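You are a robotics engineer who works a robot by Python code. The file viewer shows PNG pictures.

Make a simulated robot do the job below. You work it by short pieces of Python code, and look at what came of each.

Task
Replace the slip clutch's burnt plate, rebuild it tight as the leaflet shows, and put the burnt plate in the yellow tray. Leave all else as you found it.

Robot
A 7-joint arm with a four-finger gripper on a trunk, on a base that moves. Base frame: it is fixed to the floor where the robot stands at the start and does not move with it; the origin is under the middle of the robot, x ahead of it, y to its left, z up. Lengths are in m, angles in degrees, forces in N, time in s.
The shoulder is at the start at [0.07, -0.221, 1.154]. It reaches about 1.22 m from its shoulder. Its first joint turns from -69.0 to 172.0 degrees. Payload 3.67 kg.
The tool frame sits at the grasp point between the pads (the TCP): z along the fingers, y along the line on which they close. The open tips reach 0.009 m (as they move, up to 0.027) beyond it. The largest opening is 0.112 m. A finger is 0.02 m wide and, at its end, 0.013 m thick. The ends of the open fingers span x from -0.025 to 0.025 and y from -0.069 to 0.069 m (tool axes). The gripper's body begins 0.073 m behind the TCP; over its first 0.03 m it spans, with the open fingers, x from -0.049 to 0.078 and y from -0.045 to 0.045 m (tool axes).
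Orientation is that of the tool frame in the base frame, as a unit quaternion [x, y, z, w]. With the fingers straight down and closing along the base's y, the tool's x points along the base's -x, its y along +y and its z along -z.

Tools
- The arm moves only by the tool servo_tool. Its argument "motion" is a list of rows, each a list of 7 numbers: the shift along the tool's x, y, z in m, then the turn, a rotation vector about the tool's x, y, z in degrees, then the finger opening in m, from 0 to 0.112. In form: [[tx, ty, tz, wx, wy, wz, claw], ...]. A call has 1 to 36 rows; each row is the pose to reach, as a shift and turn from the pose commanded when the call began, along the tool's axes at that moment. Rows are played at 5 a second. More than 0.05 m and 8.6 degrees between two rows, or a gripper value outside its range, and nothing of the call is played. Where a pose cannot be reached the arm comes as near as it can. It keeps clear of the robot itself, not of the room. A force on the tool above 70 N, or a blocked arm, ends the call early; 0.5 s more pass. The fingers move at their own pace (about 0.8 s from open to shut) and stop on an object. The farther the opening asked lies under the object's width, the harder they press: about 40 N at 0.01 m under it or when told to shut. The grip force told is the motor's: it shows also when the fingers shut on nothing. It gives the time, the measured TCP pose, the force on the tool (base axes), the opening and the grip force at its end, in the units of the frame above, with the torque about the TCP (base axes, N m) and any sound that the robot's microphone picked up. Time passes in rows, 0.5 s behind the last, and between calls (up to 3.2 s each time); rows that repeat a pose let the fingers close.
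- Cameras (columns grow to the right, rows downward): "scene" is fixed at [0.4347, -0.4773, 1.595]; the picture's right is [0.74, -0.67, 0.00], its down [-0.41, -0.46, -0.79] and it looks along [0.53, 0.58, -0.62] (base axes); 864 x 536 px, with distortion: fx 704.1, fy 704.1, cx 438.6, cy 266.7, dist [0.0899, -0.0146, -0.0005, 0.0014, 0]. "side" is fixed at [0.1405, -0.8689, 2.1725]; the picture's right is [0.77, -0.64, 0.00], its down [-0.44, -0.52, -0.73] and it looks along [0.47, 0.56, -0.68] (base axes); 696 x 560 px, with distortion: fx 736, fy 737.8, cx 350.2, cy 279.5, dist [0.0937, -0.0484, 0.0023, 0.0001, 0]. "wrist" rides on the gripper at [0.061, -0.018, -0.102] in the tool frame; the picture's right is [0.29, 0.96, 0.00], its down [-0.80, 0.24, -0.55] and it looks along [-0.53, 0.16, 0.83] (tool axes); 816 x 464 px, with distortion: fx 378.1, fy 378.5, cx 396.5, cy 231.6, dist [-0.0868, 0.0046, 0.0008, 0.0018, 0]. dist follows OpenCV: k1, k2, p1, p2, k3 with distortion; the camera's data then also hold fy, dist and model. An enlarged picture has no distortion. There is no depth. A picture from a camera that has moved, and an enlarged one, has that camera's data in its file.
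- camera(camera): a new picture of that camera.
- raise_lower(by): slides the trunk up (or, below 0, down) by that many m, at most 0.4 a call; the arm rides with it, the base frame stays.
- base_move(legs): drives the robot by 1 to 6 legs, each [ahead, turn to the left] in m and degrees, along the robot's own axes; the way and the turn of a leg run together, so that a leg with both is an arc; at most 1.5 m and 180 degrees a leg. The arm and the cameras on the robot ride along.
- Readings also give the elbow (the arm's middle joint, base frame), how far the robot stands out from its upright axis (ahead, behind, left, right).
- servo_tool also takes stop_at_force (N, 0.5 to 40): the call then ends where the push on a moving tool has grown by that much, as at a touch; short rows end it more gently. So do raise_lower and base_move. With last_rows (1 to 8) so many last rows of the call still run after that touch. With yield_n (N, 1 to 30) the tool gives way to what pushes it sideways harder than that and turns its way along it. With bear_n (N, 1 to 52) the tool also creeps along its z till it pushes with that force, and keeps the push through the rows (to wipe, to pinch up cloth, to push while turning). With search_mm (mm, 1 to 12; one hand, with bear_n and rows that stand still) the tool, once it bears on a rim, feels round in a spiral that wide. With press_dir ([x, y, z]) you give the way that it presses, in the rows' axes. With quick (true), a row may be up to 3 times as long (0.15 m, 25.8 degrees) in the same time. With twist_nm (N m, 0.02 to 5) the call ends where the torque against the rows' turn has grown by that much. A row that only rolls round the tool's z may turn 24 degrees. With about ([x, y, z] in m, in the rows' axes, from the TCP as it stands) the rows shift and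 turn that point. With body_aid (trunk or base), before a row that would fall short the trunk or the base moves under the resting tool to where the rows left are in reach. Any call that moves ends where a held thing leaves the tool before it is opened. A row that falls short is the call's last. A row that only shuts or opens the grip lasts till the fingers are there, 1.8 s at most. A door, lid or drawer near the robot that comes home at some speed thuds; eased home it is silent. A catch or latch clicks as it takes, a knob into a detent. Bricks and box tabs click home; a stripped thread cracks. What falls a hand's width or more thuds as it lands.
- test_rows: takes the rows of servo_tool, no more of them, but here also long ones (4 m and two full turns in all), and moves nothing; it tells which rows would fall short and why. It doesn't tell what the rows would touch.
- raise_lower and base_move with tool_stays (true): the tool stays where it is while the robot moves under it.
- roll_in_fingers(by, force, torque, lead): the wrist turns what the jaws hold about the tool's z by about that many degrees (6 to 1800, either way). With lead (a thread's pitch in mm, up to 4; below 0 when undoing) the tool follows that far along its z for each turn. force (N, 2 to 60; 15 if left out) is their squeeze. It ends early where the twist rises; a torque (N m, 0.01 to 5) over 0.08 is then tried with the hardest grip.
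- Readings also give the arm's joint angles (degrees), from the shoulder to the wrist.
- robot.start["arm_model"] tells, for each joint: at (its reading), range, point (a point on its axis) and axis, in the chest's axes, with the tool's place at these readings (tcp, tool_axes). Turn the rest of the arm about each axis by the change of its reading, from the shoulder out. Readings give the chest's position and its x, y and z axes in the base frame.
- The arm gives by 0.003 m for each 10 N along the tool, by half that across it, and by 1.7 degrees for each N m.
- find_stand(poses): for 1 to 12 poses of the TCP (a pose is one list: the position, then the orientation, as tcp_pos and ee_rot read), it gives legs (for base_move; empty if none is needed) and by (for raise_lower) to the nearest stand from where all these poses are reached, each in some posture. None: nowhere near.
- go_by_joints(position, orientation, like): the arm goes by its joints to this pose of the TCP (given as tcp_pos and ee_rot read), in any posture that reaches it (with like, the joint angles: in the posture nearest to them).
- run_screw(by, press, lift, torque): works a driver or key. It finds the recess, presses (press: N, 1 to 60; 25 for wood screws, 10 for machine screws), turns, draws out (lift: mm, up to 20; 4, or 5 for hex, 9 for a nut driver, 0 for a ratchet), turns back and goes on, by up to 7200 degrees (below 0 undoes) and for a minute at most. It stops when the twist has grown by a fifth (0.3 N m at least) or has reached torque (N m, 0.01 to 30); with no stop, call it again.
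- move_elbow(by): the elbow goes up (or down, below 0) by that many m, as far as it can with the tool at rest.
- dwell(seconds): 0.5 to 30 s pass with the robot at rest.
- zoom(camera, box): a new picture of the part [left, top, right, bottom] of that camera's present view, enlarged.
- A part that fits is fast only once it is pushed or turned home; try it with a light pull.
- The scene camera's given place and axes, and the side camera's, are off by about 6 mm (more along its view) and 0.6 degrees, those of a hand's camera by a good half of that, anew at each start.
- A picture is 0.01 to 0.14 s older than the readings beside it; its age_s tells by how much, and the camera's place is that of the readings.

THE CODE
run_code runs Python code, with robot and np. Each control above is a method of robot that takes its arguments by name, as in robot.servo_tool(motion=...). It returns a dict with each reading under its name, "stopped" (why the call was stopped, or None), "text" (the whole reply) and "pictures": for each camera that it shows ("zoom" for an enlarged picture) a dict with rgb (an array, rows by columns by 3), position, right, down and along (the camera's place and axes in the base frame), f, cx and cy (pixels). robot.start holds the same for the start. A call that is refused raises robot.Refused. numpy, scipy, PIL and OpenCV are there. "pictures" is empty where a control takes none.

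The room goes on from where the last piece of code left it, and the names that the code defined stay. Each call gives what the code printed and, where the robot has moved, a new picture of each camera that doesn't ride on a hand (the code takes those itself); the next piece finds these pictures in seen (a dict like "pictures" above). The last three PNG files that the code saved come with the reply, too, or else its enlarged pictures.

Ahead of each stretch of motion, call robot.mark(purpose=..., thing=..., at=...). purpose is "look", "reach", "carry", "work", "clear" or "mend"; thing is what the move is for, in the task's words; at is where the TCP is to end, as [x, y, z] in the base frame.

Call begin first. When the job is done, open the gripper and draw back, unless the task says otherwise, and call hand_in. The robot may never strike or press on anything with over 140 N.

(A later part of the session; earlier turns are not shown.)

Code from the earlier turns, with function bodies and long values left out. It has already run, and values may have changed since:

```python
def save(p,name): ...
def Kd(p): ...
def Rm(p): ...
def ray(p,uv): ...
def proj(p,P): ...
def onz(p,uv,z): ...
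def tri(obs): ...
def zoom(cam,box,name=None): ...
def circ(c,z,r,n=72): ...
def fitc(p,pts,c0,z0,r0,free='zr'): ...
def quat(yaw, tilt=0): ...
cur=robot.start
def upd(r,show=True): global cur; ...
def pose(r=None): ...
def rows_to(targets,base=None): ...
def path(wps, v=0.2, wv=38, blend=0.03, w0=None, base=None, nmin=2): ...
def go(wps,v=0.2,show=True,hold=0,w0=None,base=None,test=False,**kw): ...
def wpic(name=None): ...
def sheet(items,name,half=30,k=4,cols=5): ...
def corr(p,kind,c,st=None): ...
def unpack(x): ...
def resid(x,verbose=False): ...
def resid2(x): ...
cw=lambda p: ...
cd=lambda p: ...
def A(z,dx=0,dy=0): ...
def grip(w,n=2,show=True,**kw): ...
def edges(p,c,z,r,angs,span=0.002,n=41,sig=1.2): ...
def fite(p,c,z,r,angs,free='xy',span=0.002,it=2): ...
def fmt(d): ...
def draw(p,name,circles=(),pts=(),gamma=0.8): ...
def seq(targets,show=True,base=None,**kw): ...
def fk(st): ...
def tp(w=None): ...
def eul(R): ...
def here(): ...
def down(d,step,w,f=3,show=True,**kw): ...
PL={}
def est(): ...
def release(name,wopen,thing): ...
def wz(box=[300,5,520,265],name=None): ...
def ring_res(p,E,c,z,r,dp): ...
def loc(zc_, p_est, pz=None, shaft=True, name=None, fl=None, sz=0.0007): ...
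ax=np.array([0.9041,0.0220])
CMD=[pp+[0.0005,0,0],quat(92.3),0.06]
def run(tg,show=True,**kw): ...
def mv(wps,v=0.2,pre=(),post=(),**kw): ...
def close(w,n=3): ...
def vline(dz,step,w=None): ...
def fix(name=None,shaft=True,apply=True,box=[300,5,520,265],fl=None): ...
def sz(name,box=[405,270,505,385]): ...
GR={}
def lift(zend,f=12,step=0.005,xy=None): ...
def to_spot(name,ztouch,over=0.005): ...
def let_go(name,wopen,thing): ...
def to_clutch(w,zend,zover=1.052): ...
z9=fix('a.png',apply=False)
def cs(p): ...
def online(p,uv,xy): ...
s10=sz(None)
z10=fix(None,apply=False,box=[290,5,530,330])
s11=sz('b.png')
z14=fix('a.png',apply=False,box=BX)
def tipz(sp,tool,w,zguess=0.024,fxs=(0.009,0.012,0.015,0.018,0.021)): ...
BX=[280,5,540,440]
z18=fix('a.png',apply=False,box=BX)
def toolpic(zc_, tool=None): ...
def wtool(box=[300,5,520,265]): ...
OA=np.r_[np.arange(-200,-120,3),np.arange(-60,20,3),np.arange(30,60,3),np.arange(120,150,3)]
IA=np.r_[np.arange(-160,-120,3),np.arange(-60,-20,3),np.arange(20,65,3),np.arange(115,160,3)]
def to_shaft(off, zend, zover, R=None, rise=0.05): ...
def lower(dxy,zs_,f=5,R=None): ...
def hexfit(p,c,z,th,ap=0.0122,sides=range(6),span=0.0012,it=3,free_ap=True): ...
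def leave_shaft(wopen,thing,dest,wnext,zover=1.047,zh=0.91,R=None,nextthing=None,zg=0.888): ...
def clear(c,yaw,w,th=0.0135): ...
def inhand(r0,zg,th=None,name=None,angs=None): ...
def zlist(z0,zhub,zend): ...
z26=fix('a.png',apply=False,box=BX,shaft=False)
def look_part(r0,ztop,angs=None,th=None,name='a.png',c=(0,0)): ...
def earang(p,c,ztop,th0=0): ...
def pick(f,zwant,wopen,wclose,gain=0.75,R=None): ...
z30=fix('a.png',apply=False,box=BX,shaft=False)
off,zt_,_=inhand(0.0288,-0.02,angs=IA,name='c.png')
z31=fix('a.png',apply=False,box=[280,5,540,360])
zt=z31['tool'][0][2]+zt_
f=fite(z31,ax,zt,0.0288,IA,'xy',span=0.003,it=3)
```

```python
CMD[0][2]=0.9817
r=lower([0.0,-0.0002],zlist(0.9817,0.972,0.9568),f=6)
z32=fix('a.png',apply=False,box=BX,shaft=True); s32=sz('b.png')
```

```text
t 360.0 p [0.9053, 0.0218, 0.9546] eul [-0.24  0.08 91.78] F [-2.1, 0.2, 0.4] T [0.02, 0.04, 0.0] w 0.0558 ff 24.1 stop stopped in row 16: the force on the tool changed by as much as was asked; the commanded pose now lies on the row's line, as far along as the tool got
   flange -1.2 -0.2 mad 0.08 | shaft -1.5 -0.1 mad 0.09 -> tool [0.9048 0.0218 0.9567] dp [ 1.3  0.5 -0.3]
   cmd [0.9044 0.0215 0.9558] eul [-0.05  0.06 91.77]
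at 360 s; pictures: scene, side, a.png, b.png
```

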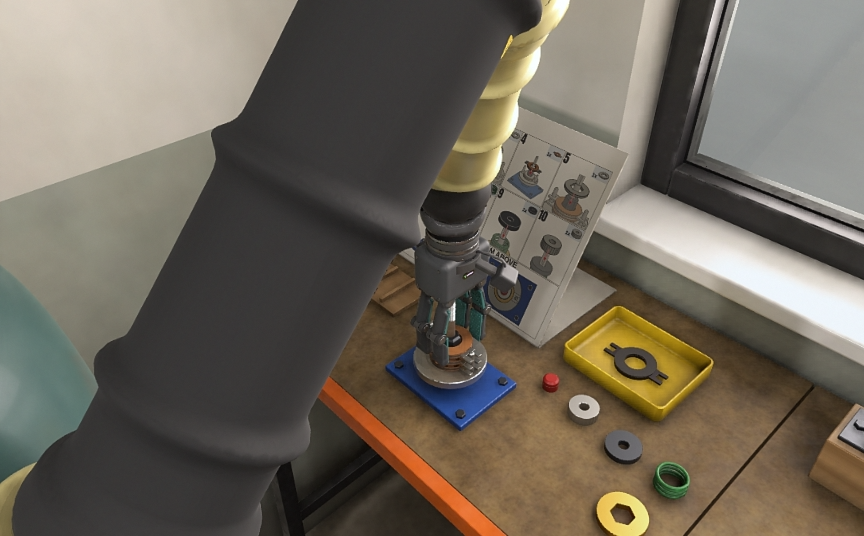

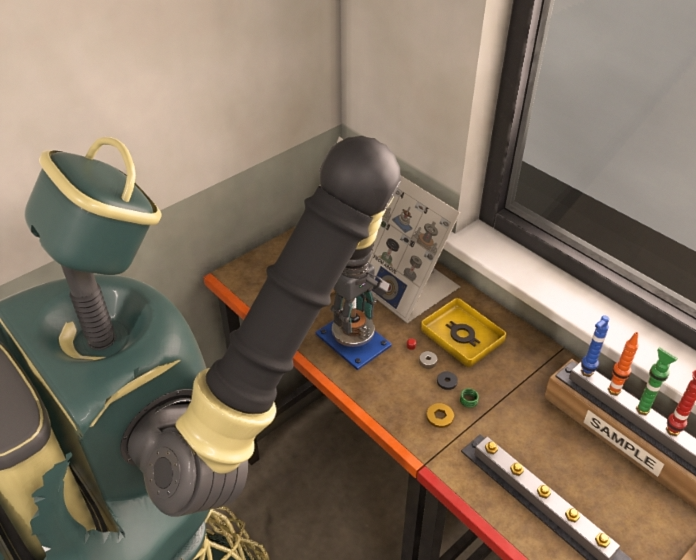

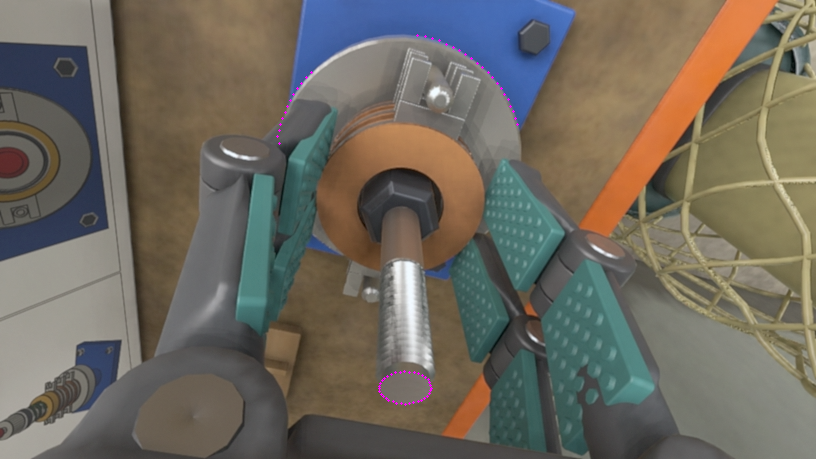

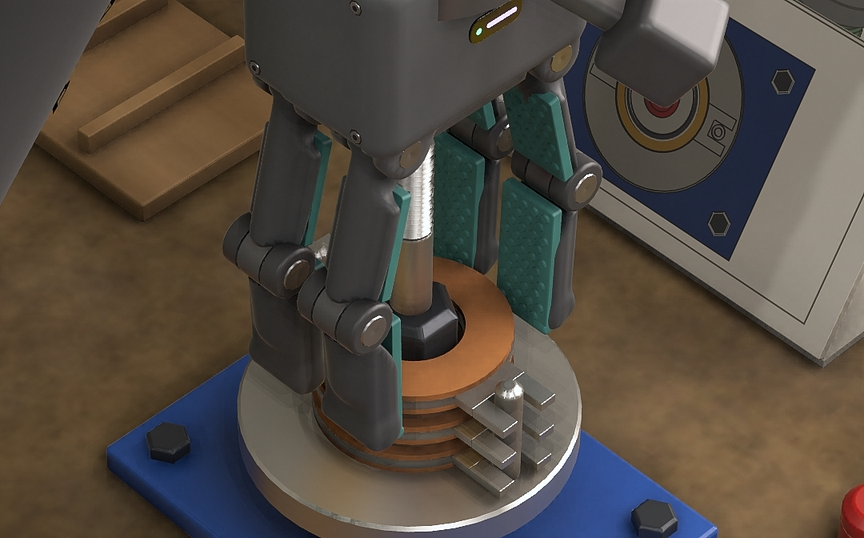

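```python
CMD[0]=np.array([0.9048,0.0218,0.9565])
r=leave_shaft(0.067,'top friction plate',PL['brass'][0][:2]+[0.0,-0.0005],0.068,nextthing='brass pressure plate',zh=0.918)
f=look_part(0.0287,0.8705,th=0)
t=toolpic(GR['brass']); g=fite(t,[0,-0.001],-0.0202,0.0287,np.r_[np.arange(-160,-20,4),np.arange(20,60,4),np.arange(120,160,4)],'xyr',span=0.002,it=3); print('at first',fmt(g))
```

```text
t 364.6 p [0.9037, -0.2612, 0.9166] eul [-0.   -0.16 91.78] F [0.7, 0.1, 0.2] T [-0.02, -0.02, -0.02] w 0.0671 ff 0.0 stop None
  tool [ 0.904  -0.2634  0.9162] [-0.03 -0.09 91.7 ]
   zrel -0.0464 x=0.0018 y=-0.0021 z=-0.0463 r=0.0287 mad=0.09mm n=81
   hex c [ 0.0019 -0.0019] angle 0.21 apothem 0.0123 mad 0.03
at first x=-0.0006 y=-0.0015 z=-0.0202 r=0.0286 mad=0.11mm n=55
at 365 s; pictures: scene, side, a.png
```

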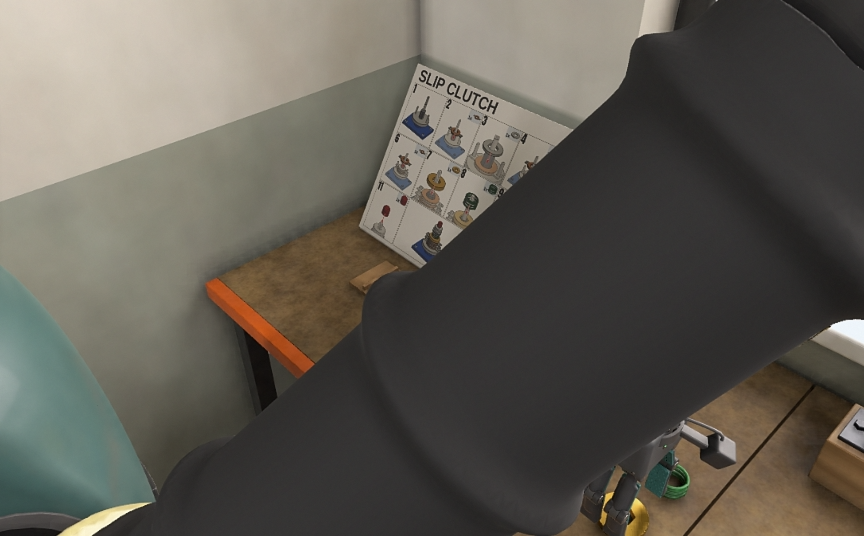

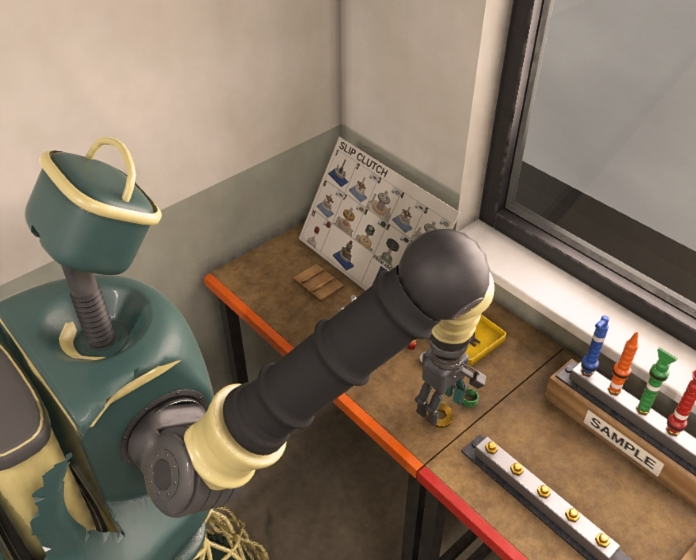

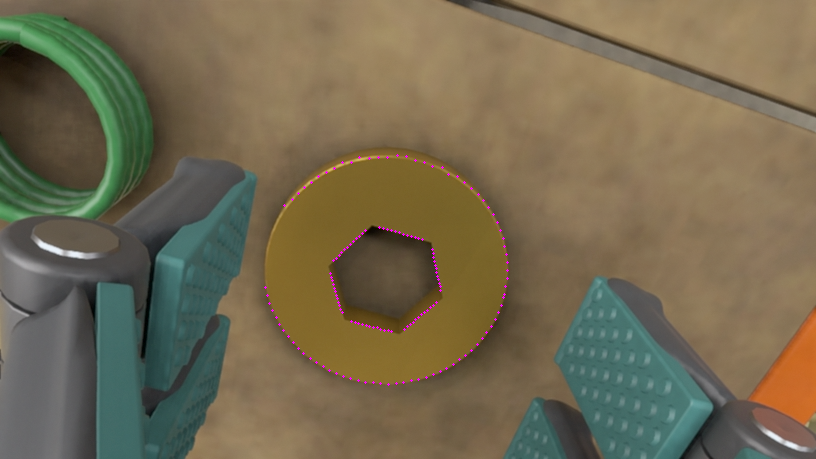

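```python
pick(f,-0.0188,0.066,0.048)
assert 0.0545<cur['grip_width']<0.0585
off,zt_,ang=inhand(0.0287,-0.019,0,name='c.png')
assert zt_>-0.022
robot.mark(purpose='carry',thing='brass pressure plate',at=A(0.966))
r=to_shaft(off,0.983,1.053)
z33=fix('a.png',apply=False,box=[280,5,540,360]); s33=sz('b.png')
zt=z33['tool'][0][2]+zt_
f=fite(z33,ax,zt,0.0287,np.r_[np.arange(-160,-20,4),np.arange(20,60,4),np.arange(120,160,4)],'xy',span=0.003,it=3); print('plate',fmt(f))
hx=hexfit(z33,[f['x'],f['y']],zt,2,sides=[0,2,3,4,5])
```

```text
t 366.8 p [0.9077, -0.2649, 0.89] eul [-0.   -0.16 91.78] F [1.0, -0.3, 1.5] T [-0.02, 0.0, 0.0] w 0.0565 ff 30.2 stop None
   mean force: [-0.27, -0.19, 0.81]
   in hand x=-0.0007 y=-0.0001 z=-0.0203 r=0.0287 mad=0.09mm n=70
   hex c [-0.0007 -0.0002] angle 0.58 apothem 0.0124 mad 0.03
t 371.0 p [0.9051, 0.023, 0.983] eul [ 0.24 -0.08 91.78] F [-0.7, 0.9, -2.1] T [0.0, 0.02, 0.03] w 0.0565 ff 29.6 stop None
   flange -1.1 +0.5 mad 0.09 | shaft -1.6 +1.0 mad 0.12 -> tool [0.9054 0.0232 0.9834] dp [ 1.3 -0.4 -0.8]
   cmd [0.9048 0.0221 0.983 ] eul [ 0.05 -0.04 91.76]
plate x=0.9046 y=0.0231 z=0.9631 r=0.0287 mad=0.08mm n=55
   hex c [0.9047 0.023 ] angle 1.99 apothem 0.0123 mad 0.04
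at 371 s; pictures: scene, side, c.png, a.png, b.png
```

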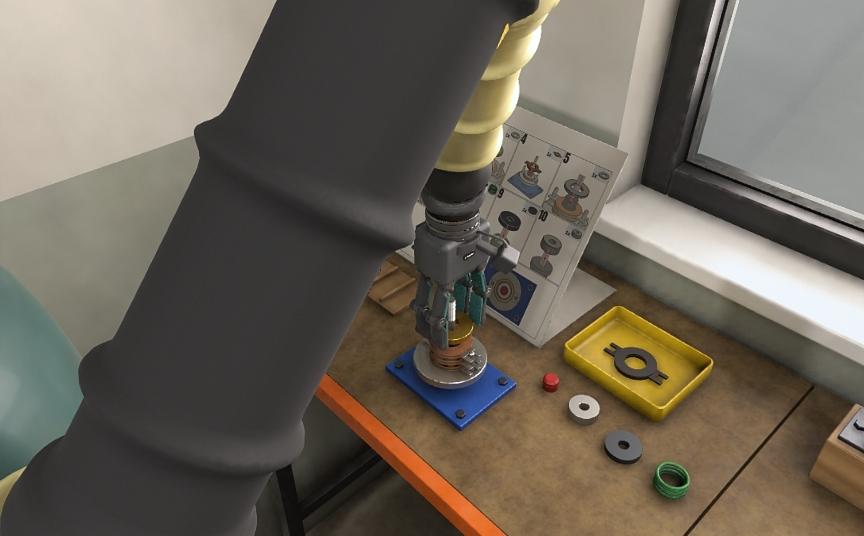

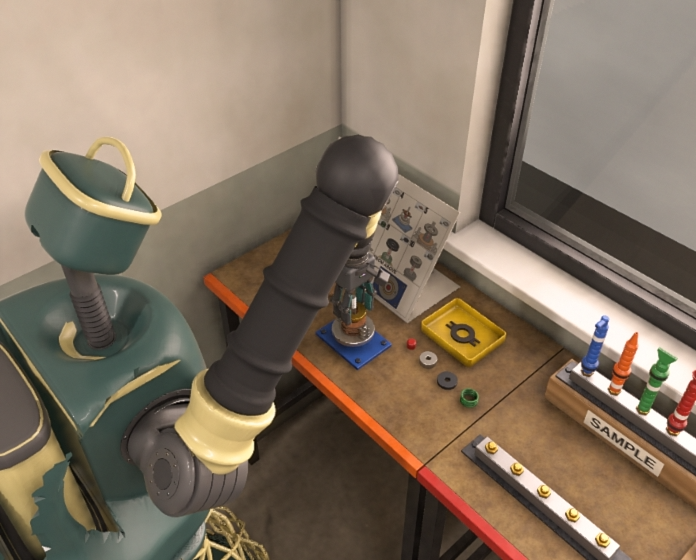

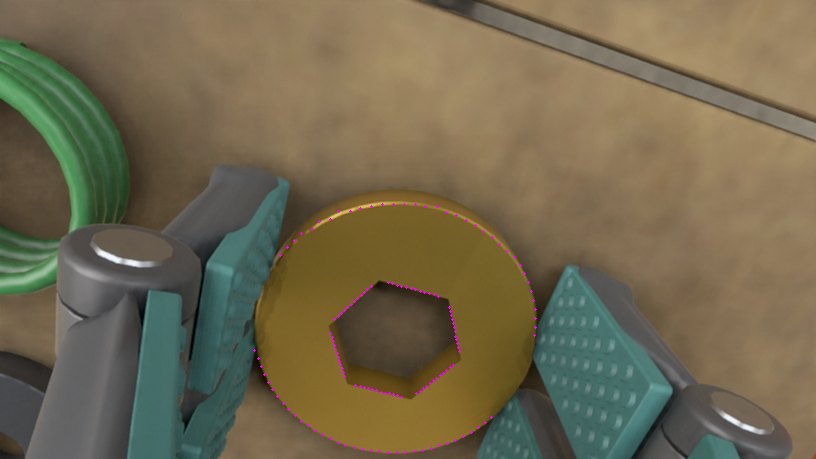

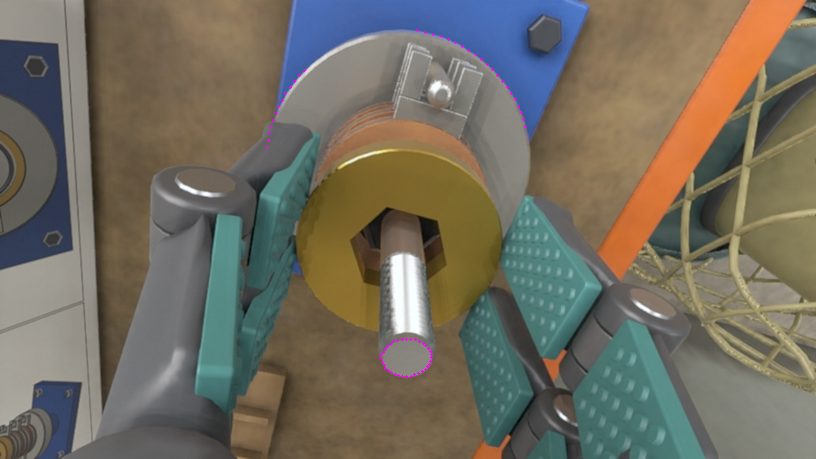

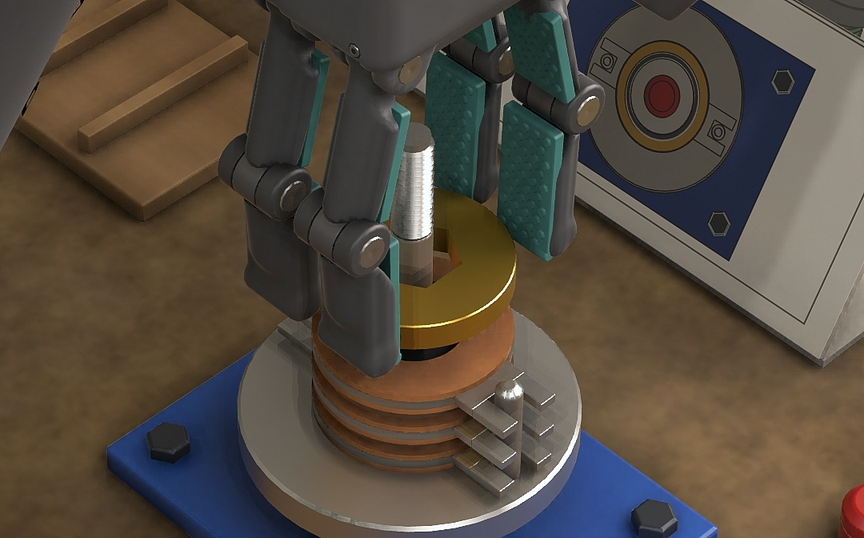

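```python
CMD[0][2]=0.9833
r=lower([-0.0004,-0.0009],[0.981,0.978,0.976,0.9745,0.973,0.9715,0.970,0.969,0.968,0.967,0.966,0.965,0.964,0.963,0.962],f=7)
z34=fix('a.png',apply=False,box=BX,shaft=True); s34=sz('b.png')
print(fmt(fite(s34,ax,0.9467,0.0288,np.arange(-130,40,3),'z',span=0.002,it=3)), '| at first',fmt(fite(s11,ax,0.9467,0.0288,np.arange(-130,40,3),'z',span=0.002,it=3)))
```

```text
t 373.4 p [0.904, 0.0219, 0.9723] eul [ 0.08 -0.41 91.62] F [-0.3, 0.2, -0.9] T [0.02, 0.01, 0.03] w 0.0565 ff 29.7 stop stopped in row 9: the force on the tool changed by as much as was asked; the commanded pose now lies on the row's line, as far along as the tool got
   flange -0.6 -0.3 mad 0.11 | shaft -1.0 -0.3 mad 0.12 -> tool [0.9045 0.0217 0.972 ] dp [ 0.9  0.5 -0.2]
   cmd [0.9038 0.0216 0.9723] eul [ 0.15 -0.43 91.65]
x=0.9041 y=0.0220 z=0.9480 r=0.0288 mad=0.42mm n=57 | at first x=0.9041 y=0.0220 z=0.9472 r=0.0288 mad=0.24mm n=57
at 373 s; pictures: scene, side, a.png, b.png
```

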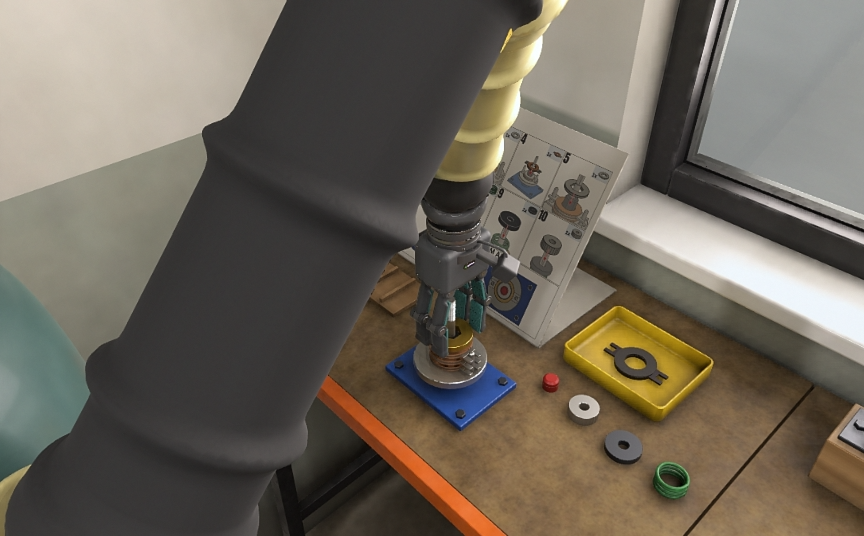

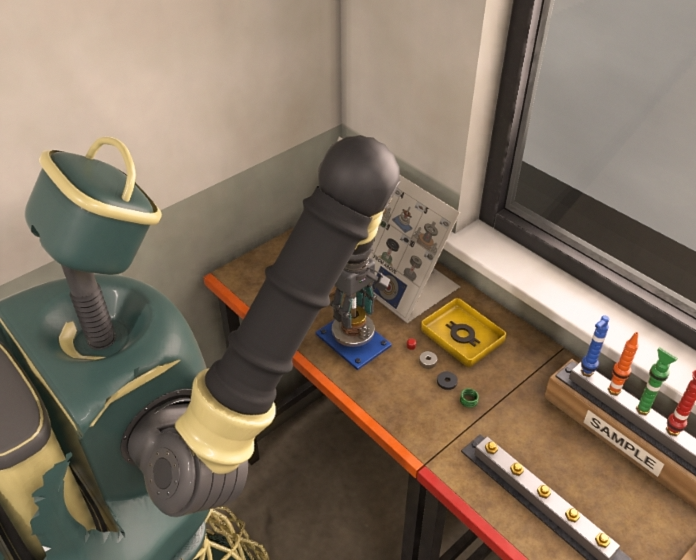

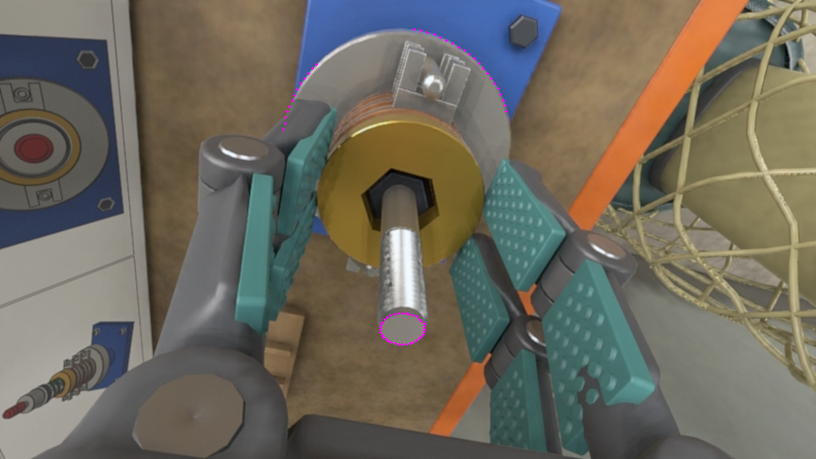

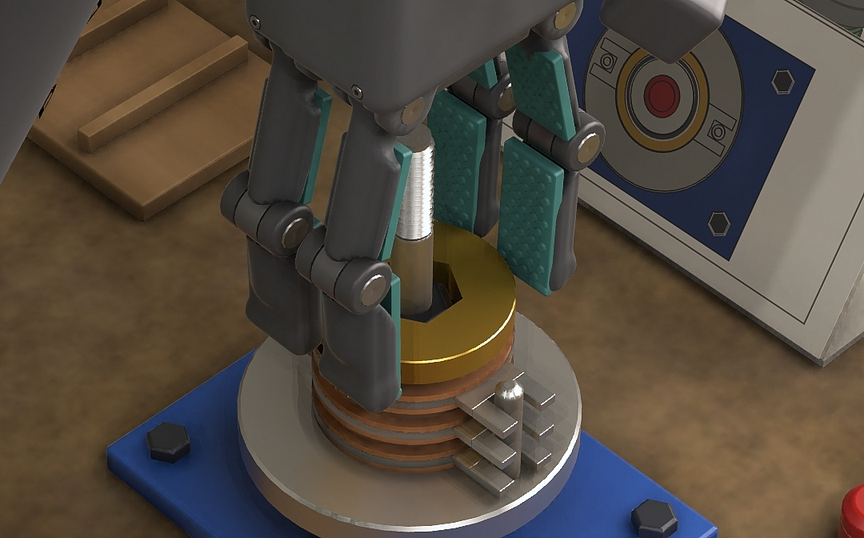

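```python
zq=fix(None,apply=False,box=[300,90,510,350]); save(zq,'a.png')
zt=zq['tool'][0][2]+zt_; print(zt)
BA=np.r_[np.arange(-160,-20,4),np.arange(20,60,4),np.arange(120,160,4)]
f=fite(zq,ax,zt,0.0287,BA,'xy',span=0.002,it=3); print('now',fmt(f)); hx=hexfit(zq,[f['x'],f['y']],zt,2,sides=[0,2,3,4,5])
for nm,pp_ in (('free at first',z10),('gripped at first',GR['brass'])):
    g=fite(pp_,ax,0.9467,0.0287,BA,'xy',span=0.002,it=3); print(nm,fmt(g)); hexfit(pp_,[g['x'],g['y']],0.9467,2,sides=[0,2,3,4,5])
for nm,pp_,z_ in (('s2 at first',z14,0.9308),('s1 at first',z18,0.9188),('s1 back',z26,0.9196),('s2 back',z30,0.9315)):
    g=fite(pp_,ax,z_,0.0257,BA,'xy',span=0.0012,it=3); print(nm,fmt(g)); hexfit(pp_,[g['x'],g['y']],z_,2,sides=[3,4,5],span=0.0006)
s35=sz('b.png',[425,315,485,375])
print(fmt(fite(s35,ax,zt,0.0288,np.arange(-130,60,3),'xy',span=0.002,it=3)),'| first',fmt(fite(s10,ax,0.9467,0.0288,np.arange(-130,60,3),'xy',span=0.002,it=3)))
```

```text
flange -0.6 -0.4 mad 0.08 | shaft -1.0 -0.2 mad 0.08 -> tool [0.9045 0.0218 0.9719] dp [ 0.9  0.6 -0.3]
   cmd [0.9038 0.0216 0.9723] eul [ 0.15 -0.43 91.65]
0.9516398371239659
now x=0.9038 y=0.0217 z=0.9516 r=0.0287 mad=0.11mm n=55
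   hex c [0.9038 0.0217] angle 2.17 apothem 0.0124 mad 0.04
free at first x=0.9040 y=0.0227 z=0.9467 r=0.0287 mad=0.08mm n=55
   hex c [0.9041 0.0225] angle 1.97 apothem 0.0123 mad 0.04
gripped at first x=0.9045 y=0.0226 z=0.9467 r=0.0287 mad=0.10mm n=55
   hex c [0.9045 0.0224] angle 1.89 apothem 0.0123 mad 0.04
s2 at first x=0.9037 y=0.0225 z=0.9308 r=0.0257 mad=0.23mm n=55
   hex c [0.9038 0.0224] angle 1.38 apothem 0.0124 mad 0.03
s1 at first x=0.9043 y=0.0221 z=0.9188 r=0.0257 mad=0.12mm n=55
   hex c [0.9041 0.0227] angle 1.99 apothem 0.0125 mad 0.04
s1 back x=0.9040 y=0.0222 z=0.9196 r=0.0257 mad=0.19mm n=55
   hex c [0.9038 0.0226] angle 2.43 apothem 0.0126 mad 0.06
s2 back x=0.9040 y=0.0215 z=0.9315 r=0.0257 mad=0.16mm n=55
   hex c [0.9038 0.0218] angle 1.60 apothem 0.0123 mad 0.03
x=0.9044 y=0.0215 z=0.9516 r=0.0288 mad=0.12mm n=64 | first x=0.9041 y=0.0225 z=0.9467 r=0.0288 mad=0.19mm n=64
at 373 s; pictures: a.png, b.png
```

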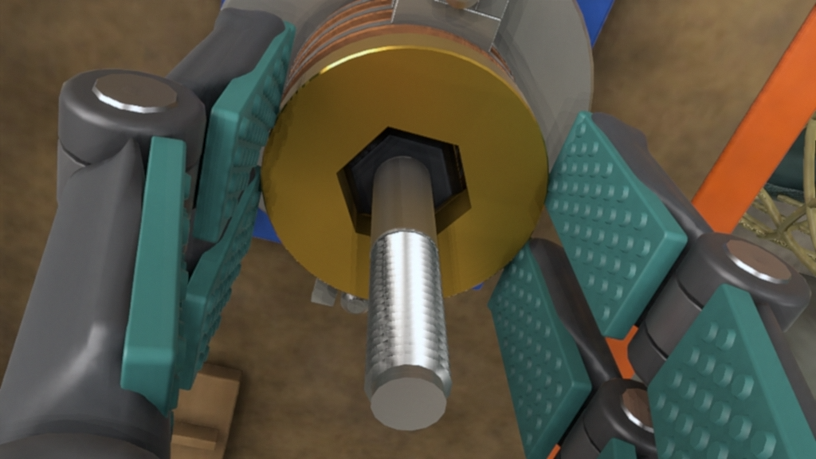

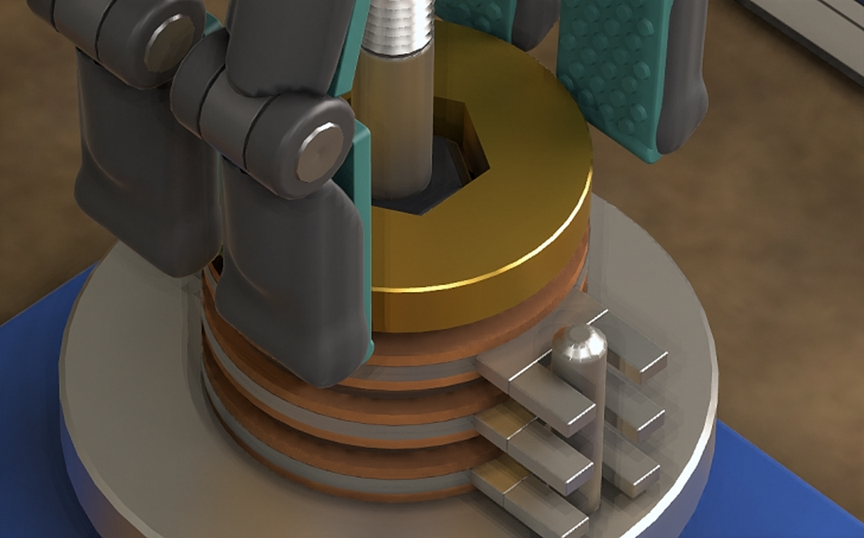

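```python
z0=CMD[0][2]
r=lower([0.0001,0.0008],[z0,z0-0.001,z0-0.002,z0-0.003,z0-0.004,z0-0.005,z0-0.006,z0-0.007,z0-0.008,z0-0.009],f=7)
z35=fix('a.png',apply=False,box=[300,90,510,350]); s36=sz('b.png',[425,315,485,375])
zt=z35['tool'][0][2]+zt_; print(zt); print(fmt(fite(s36,ax,zt,0.0288,np.arange(-130,60,3),'xy',span=0.002,it=3)))
```

```text
t 375.6 p [0.9036, 0.0229, 0.9666] eul [-0.16 -0.16 91.62] F [0.0, 1.4, -1.8] T [0.02, 0.01, -0.01] w 0.0565 ff 30.2 stop stopped in row 9: the force on the tool changed by as much as was asked; the commanded pose now lies on the row's line, as far along as the tool got
   flange +0.3 +0.4 mad 0.09 | shaft -0.4 +0.3 mad 0.08 -> tool [0.9046 0.0229 0.9665] dp [ 0.2  0.3 -0.6]
   cmd [0.904  0.0228 0.9668] eul [-0.37 -0.18 91.74]
0.9462291393174389
x=0.9048 y=0.0226 z=0.9462 r=0.0288 mad=0.12mm n=64
at 376 s; pictures: scene, side, a.png, b.png
```

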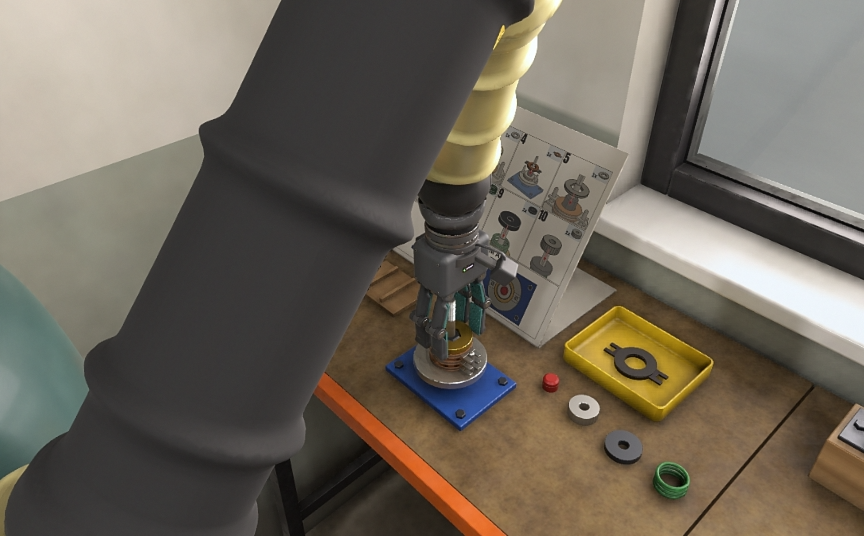

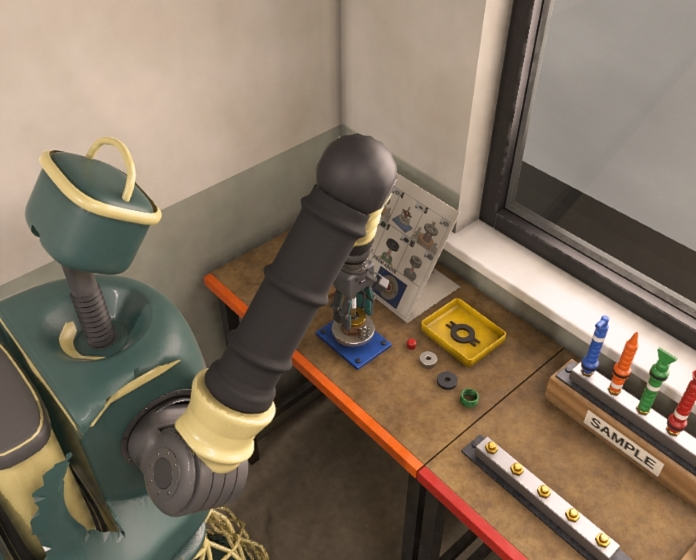

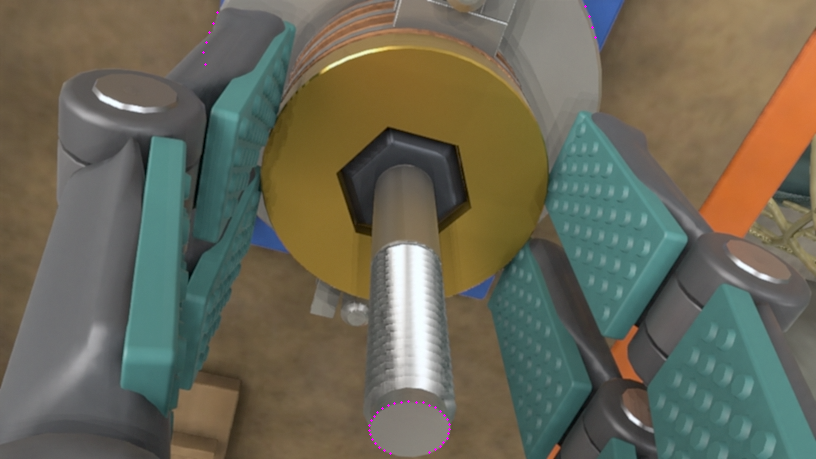

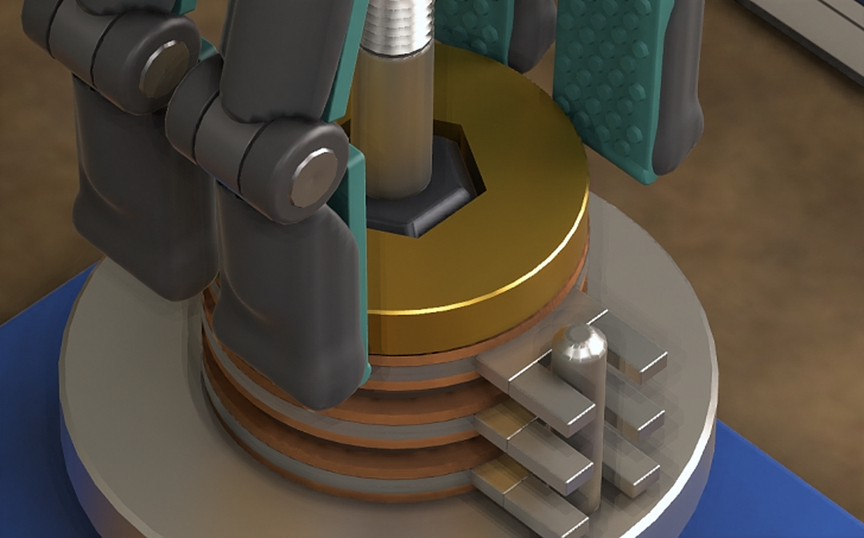

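```python
CMD[0]=np.array([0.9046,0.0228,0.9666])
r=leave_shaft(0.067,'brass pressure plate',PL['spring'][0][:2]+[0.0,-0.0005],0.052,nextthing='green spring',zh=0.922,zg=0.891)
SA=np.r_[np.arange(-20,200,4)]
f=look_part(0.0193,0.8828,SA)
t=toolpic(GR['spring']); g=fite(t,[0,-0.001],-0.009,0.0193,np.r_[np.arange(10,55,3),np.arange(125,200,3)],'xy',span=0.002,it=3); print('at first',fmt(g),GR['spring']['tool'][0])
g=fite(z9,ax,0.968,0.0193,np.r_[np.arange(-20,55,3),np.arange(125,200,3)],'xyr',span=0.002,it=3); print('at first free',fmt(g))
```

```text
t 380.3 p [0.9808, -0.2767, 0.9227] eul [-0.08 -0.08 91.78] F [0.3, -0.4, 0.0] T [-0.02, 0.05, -0.01] w 0.0519 ff 0.1 stop None
  tool [ 0.9805 -0.2767  0.9245] [-0.16 -0.02 91.85]
   zrel -0.0403 x=0.0013 y=0.0023 z=-0.0449 r=0.0193 mad=0.08mm n=55
at first x=-0.0006 y=-0.0010 z=-0.0090 r=0.0193 mad=0.18mm n=40 [0.9041 0.0235 0.9771]
at first free x=0.9039 y=0.0223 z=0.9680 r=0.0191 mad=0.10mm n=50
at 380 s; pictures: scene, side, a.png
```

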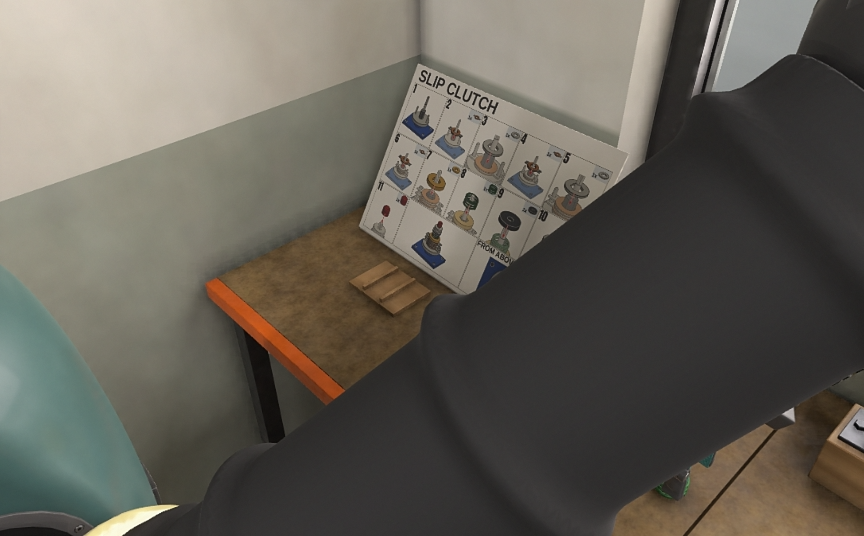

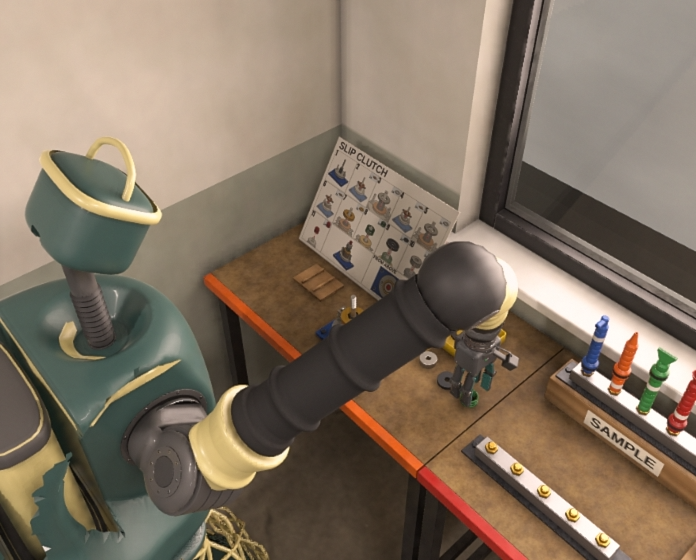

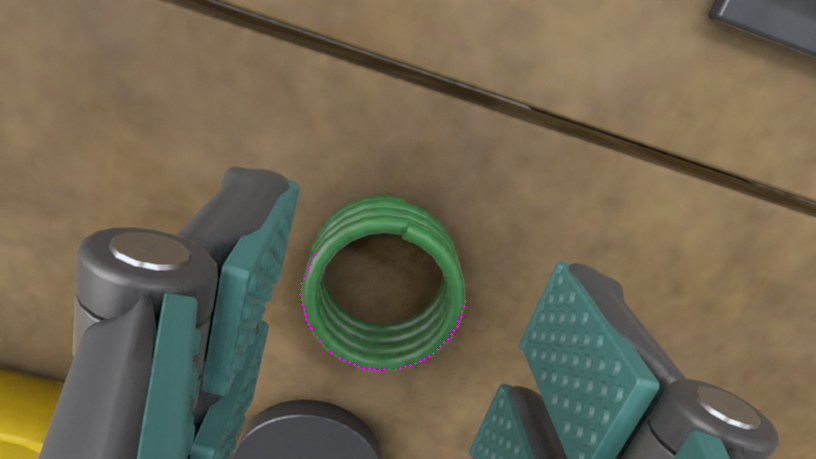

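```python
g=fite(f['pic'],[0.0015,0.0005],f['zrel'],0.0191,SA,'xyr',span=0.0015,it=3); print(fmt(g))
g.update(zrel=f['zrel'],R=f['R'])
pick(g,-0.009,0.05,0.031)
assert 0.034<cur['grip_width']<0.04
zp=wtool(); t=toolpic(zp); zrel=0.8828-est()[0][2]
g=fite(t,[-0.0005,0],zrel,0.0191,np.r_[np.arange(15,165,3)],'xy',span=0.002,it=3); print('in hand',fmt(g)); draw(t,'c.png',[],[g['E']])
off=np.array([g['x'],g['y']]); zt_=zrel
robot.mark(purpose='carry',thing='green spring',at=A(0.977))
r=to_shaft(off,0.986,1.055)
z36=fix('a.png',apply=False,box=[290,5,530,330]); s37=sz('b.png')
zt=z36['tool'][0][2]+zt_
f=fite(z36,ax,zt,0.0191,np.r_[np.arange(15,60,3),np.arange(120,165,3)],'xy',span=0.002,it=3); print('spring',fmt(f))
```

```text
x=0.0019 y=0.0002 z=-0.0403 r=0.0187 mad=0.08mm n=55
t 382.5 p [0.9853, -0.2781, 0.8897] eul [ 0.08 -0.08 91.78] F [0.4, 0.4, 0.4] T [-0.01, 0.02, 0.01] w 0.0368 ff 19.3 stop None
   mean force: [-0.36, 0.07, 0.37]
in hand x=-0.0003 y=-0.0004 z=-0.0081 r=0.0191 mad=0.16mm n=50
t 386.6 p [0.9025, 0.0216, 0.9847] eul [ 0.08 -0.08 91.78] F [-1.0, -0.1, -0.8] T [0.02, 0.0, -0.01] w 0.0368 ff 19.4 stop None
   flange +0.9 +0.4 mad 0.06 | shaft +0.8 -0.4 mad 0.04 -> tool [0.9041 0.0216 0.9853] dp [-0.6 -0.1  0.6]
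   cmd [0.9044 0.0224 0.986 ] eul [-0.02 -0.09 91.81]
spring x=0.9033 y=0.0213 z=0.9773 r=0.0191 mad=0.10mm n=30
at 387 s; pictures: scene, side, c.png, a.png, b.png
```

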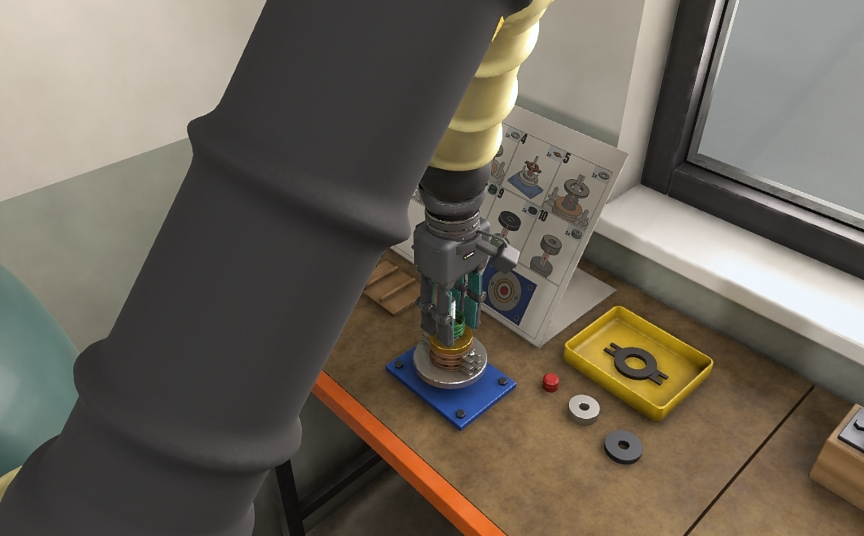

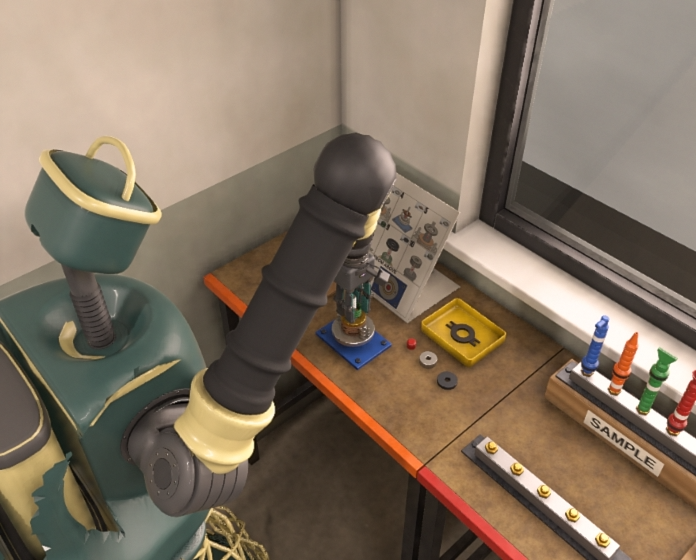

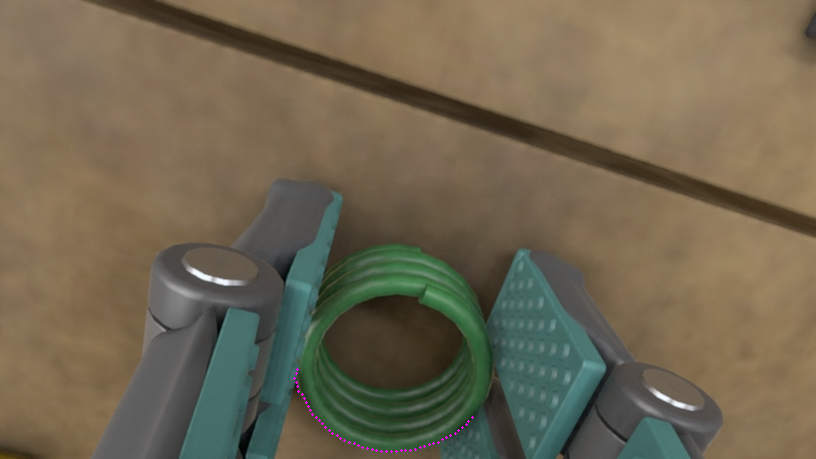

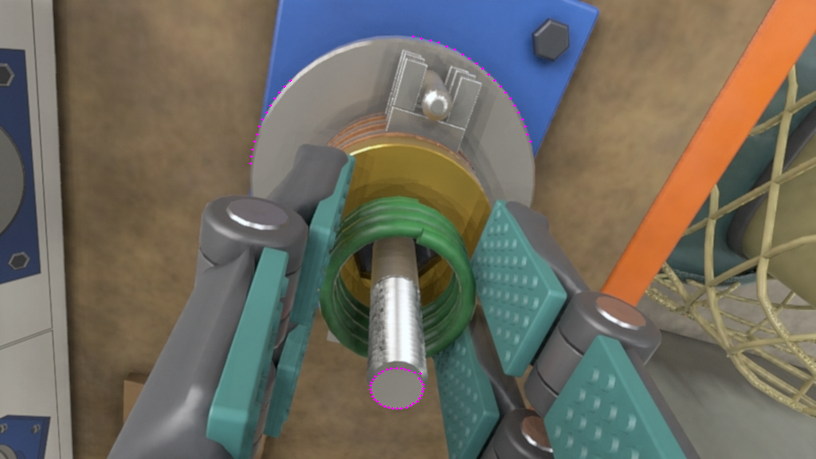

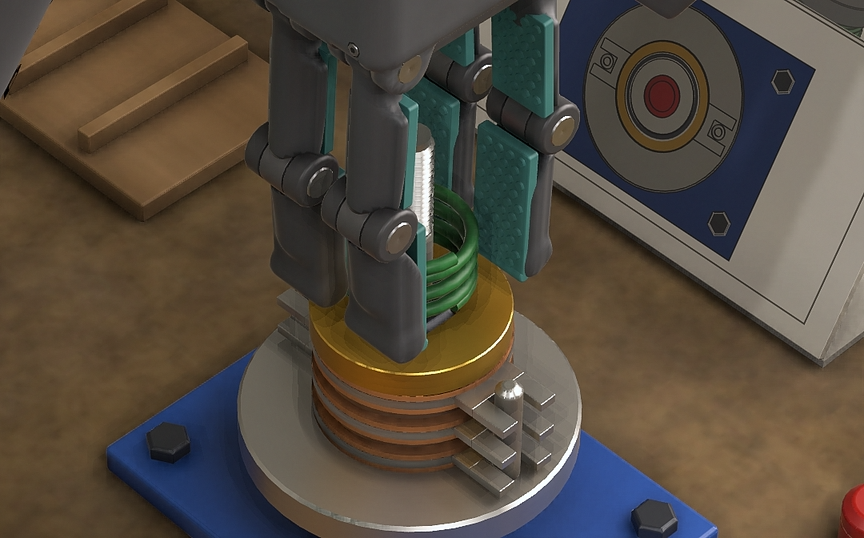

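```python
CMD[0][2]=0.9852
r=lower([0.0005,0.0008],[0.983,0.981,0.979,0.978,0.977,0.976,0.975,0.974,0.973,0.972],f=4)
z37=fix(None,apply=False,box=[290,5,530,330]); s38=sz('b.png')
zt=z37['tool'][0][2]+zt_
f=fite(z37,ax,zt,0.0191,np.r_[np.arange(15,60,3),np.arange(120,165,3)],'xy',span=0.002,it=3); print('spring',fmt(f))
assert r['stopped'] and z37['tool'][0][2]<0.978 and np.hypot(f['x']-0.9039,f['y']-0.0223)<0.0015
CMD[0]=(CMD[0]+z37['tool'][0])/2
r=leave_shaft(0.05,'green spring',PL['seat'][0][:2]+[0.0,0.0005],0.058,nextthing='black spring seat',zh=0.914,zg=0.889)
f=look_part(0.0227,0.869,np.r_[np.arange(-20,200,4),np.arange(-150,-30,6)])
print(fmt(fite(f['pic'],[f['x'],f['y']],f['z'],0.0068,np.arange(0,360,6),'xyr',span=0.001,it=3)))
```

```text
t 388.5 p [0.9024, 0.0214, 0.9768] eul [ 0.08 -0.08 91.78] F [-0.6, -0.1, 1.6] T [-0.01, 0.0, -0.03] w 0.0368 ff 19.7 stop stopped in row 7: the force on the tool changed by as much as was asked; the commanded pose now lies on the row's line, as far along as the tool got
   flange +0.3 +0.2 mad 0.07 | shaft +0.0 -0.2 mad 0.05 -> tool [0.904  0.0219 0.9772] dp [-0.   0.1  0.1]
   cmd [0.9032 0.0216 0.977 ] eul [-0.1   0.02 91.78]
spring x=0.9034 y=0.0215 z=0.9692 r=0.0191 mad=0.14mm n=30
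t 392.9 p [0.9865, -0.2077, 0.9135] eul [ 0.    0.   91.78] F [-0.1, 0.3, -0.1] T [0.01, 0.01, -0.01] w 0.0575 ff 0.1 stop None
  tool [ 0.987 -0.207  0.915] [-0.2  -0.08 91.81]
   zrel -0.0452 x=-0.0016 y=-0.0006 z=-0.0453 r=0.0227 mad=0.13mm n=75
x=-0.0014 y=-0.0010 z=-0.0453 r=0.0064 mad=0.10mm n=60
at 393 s; pictures: scene, side, b.png, a.png
```

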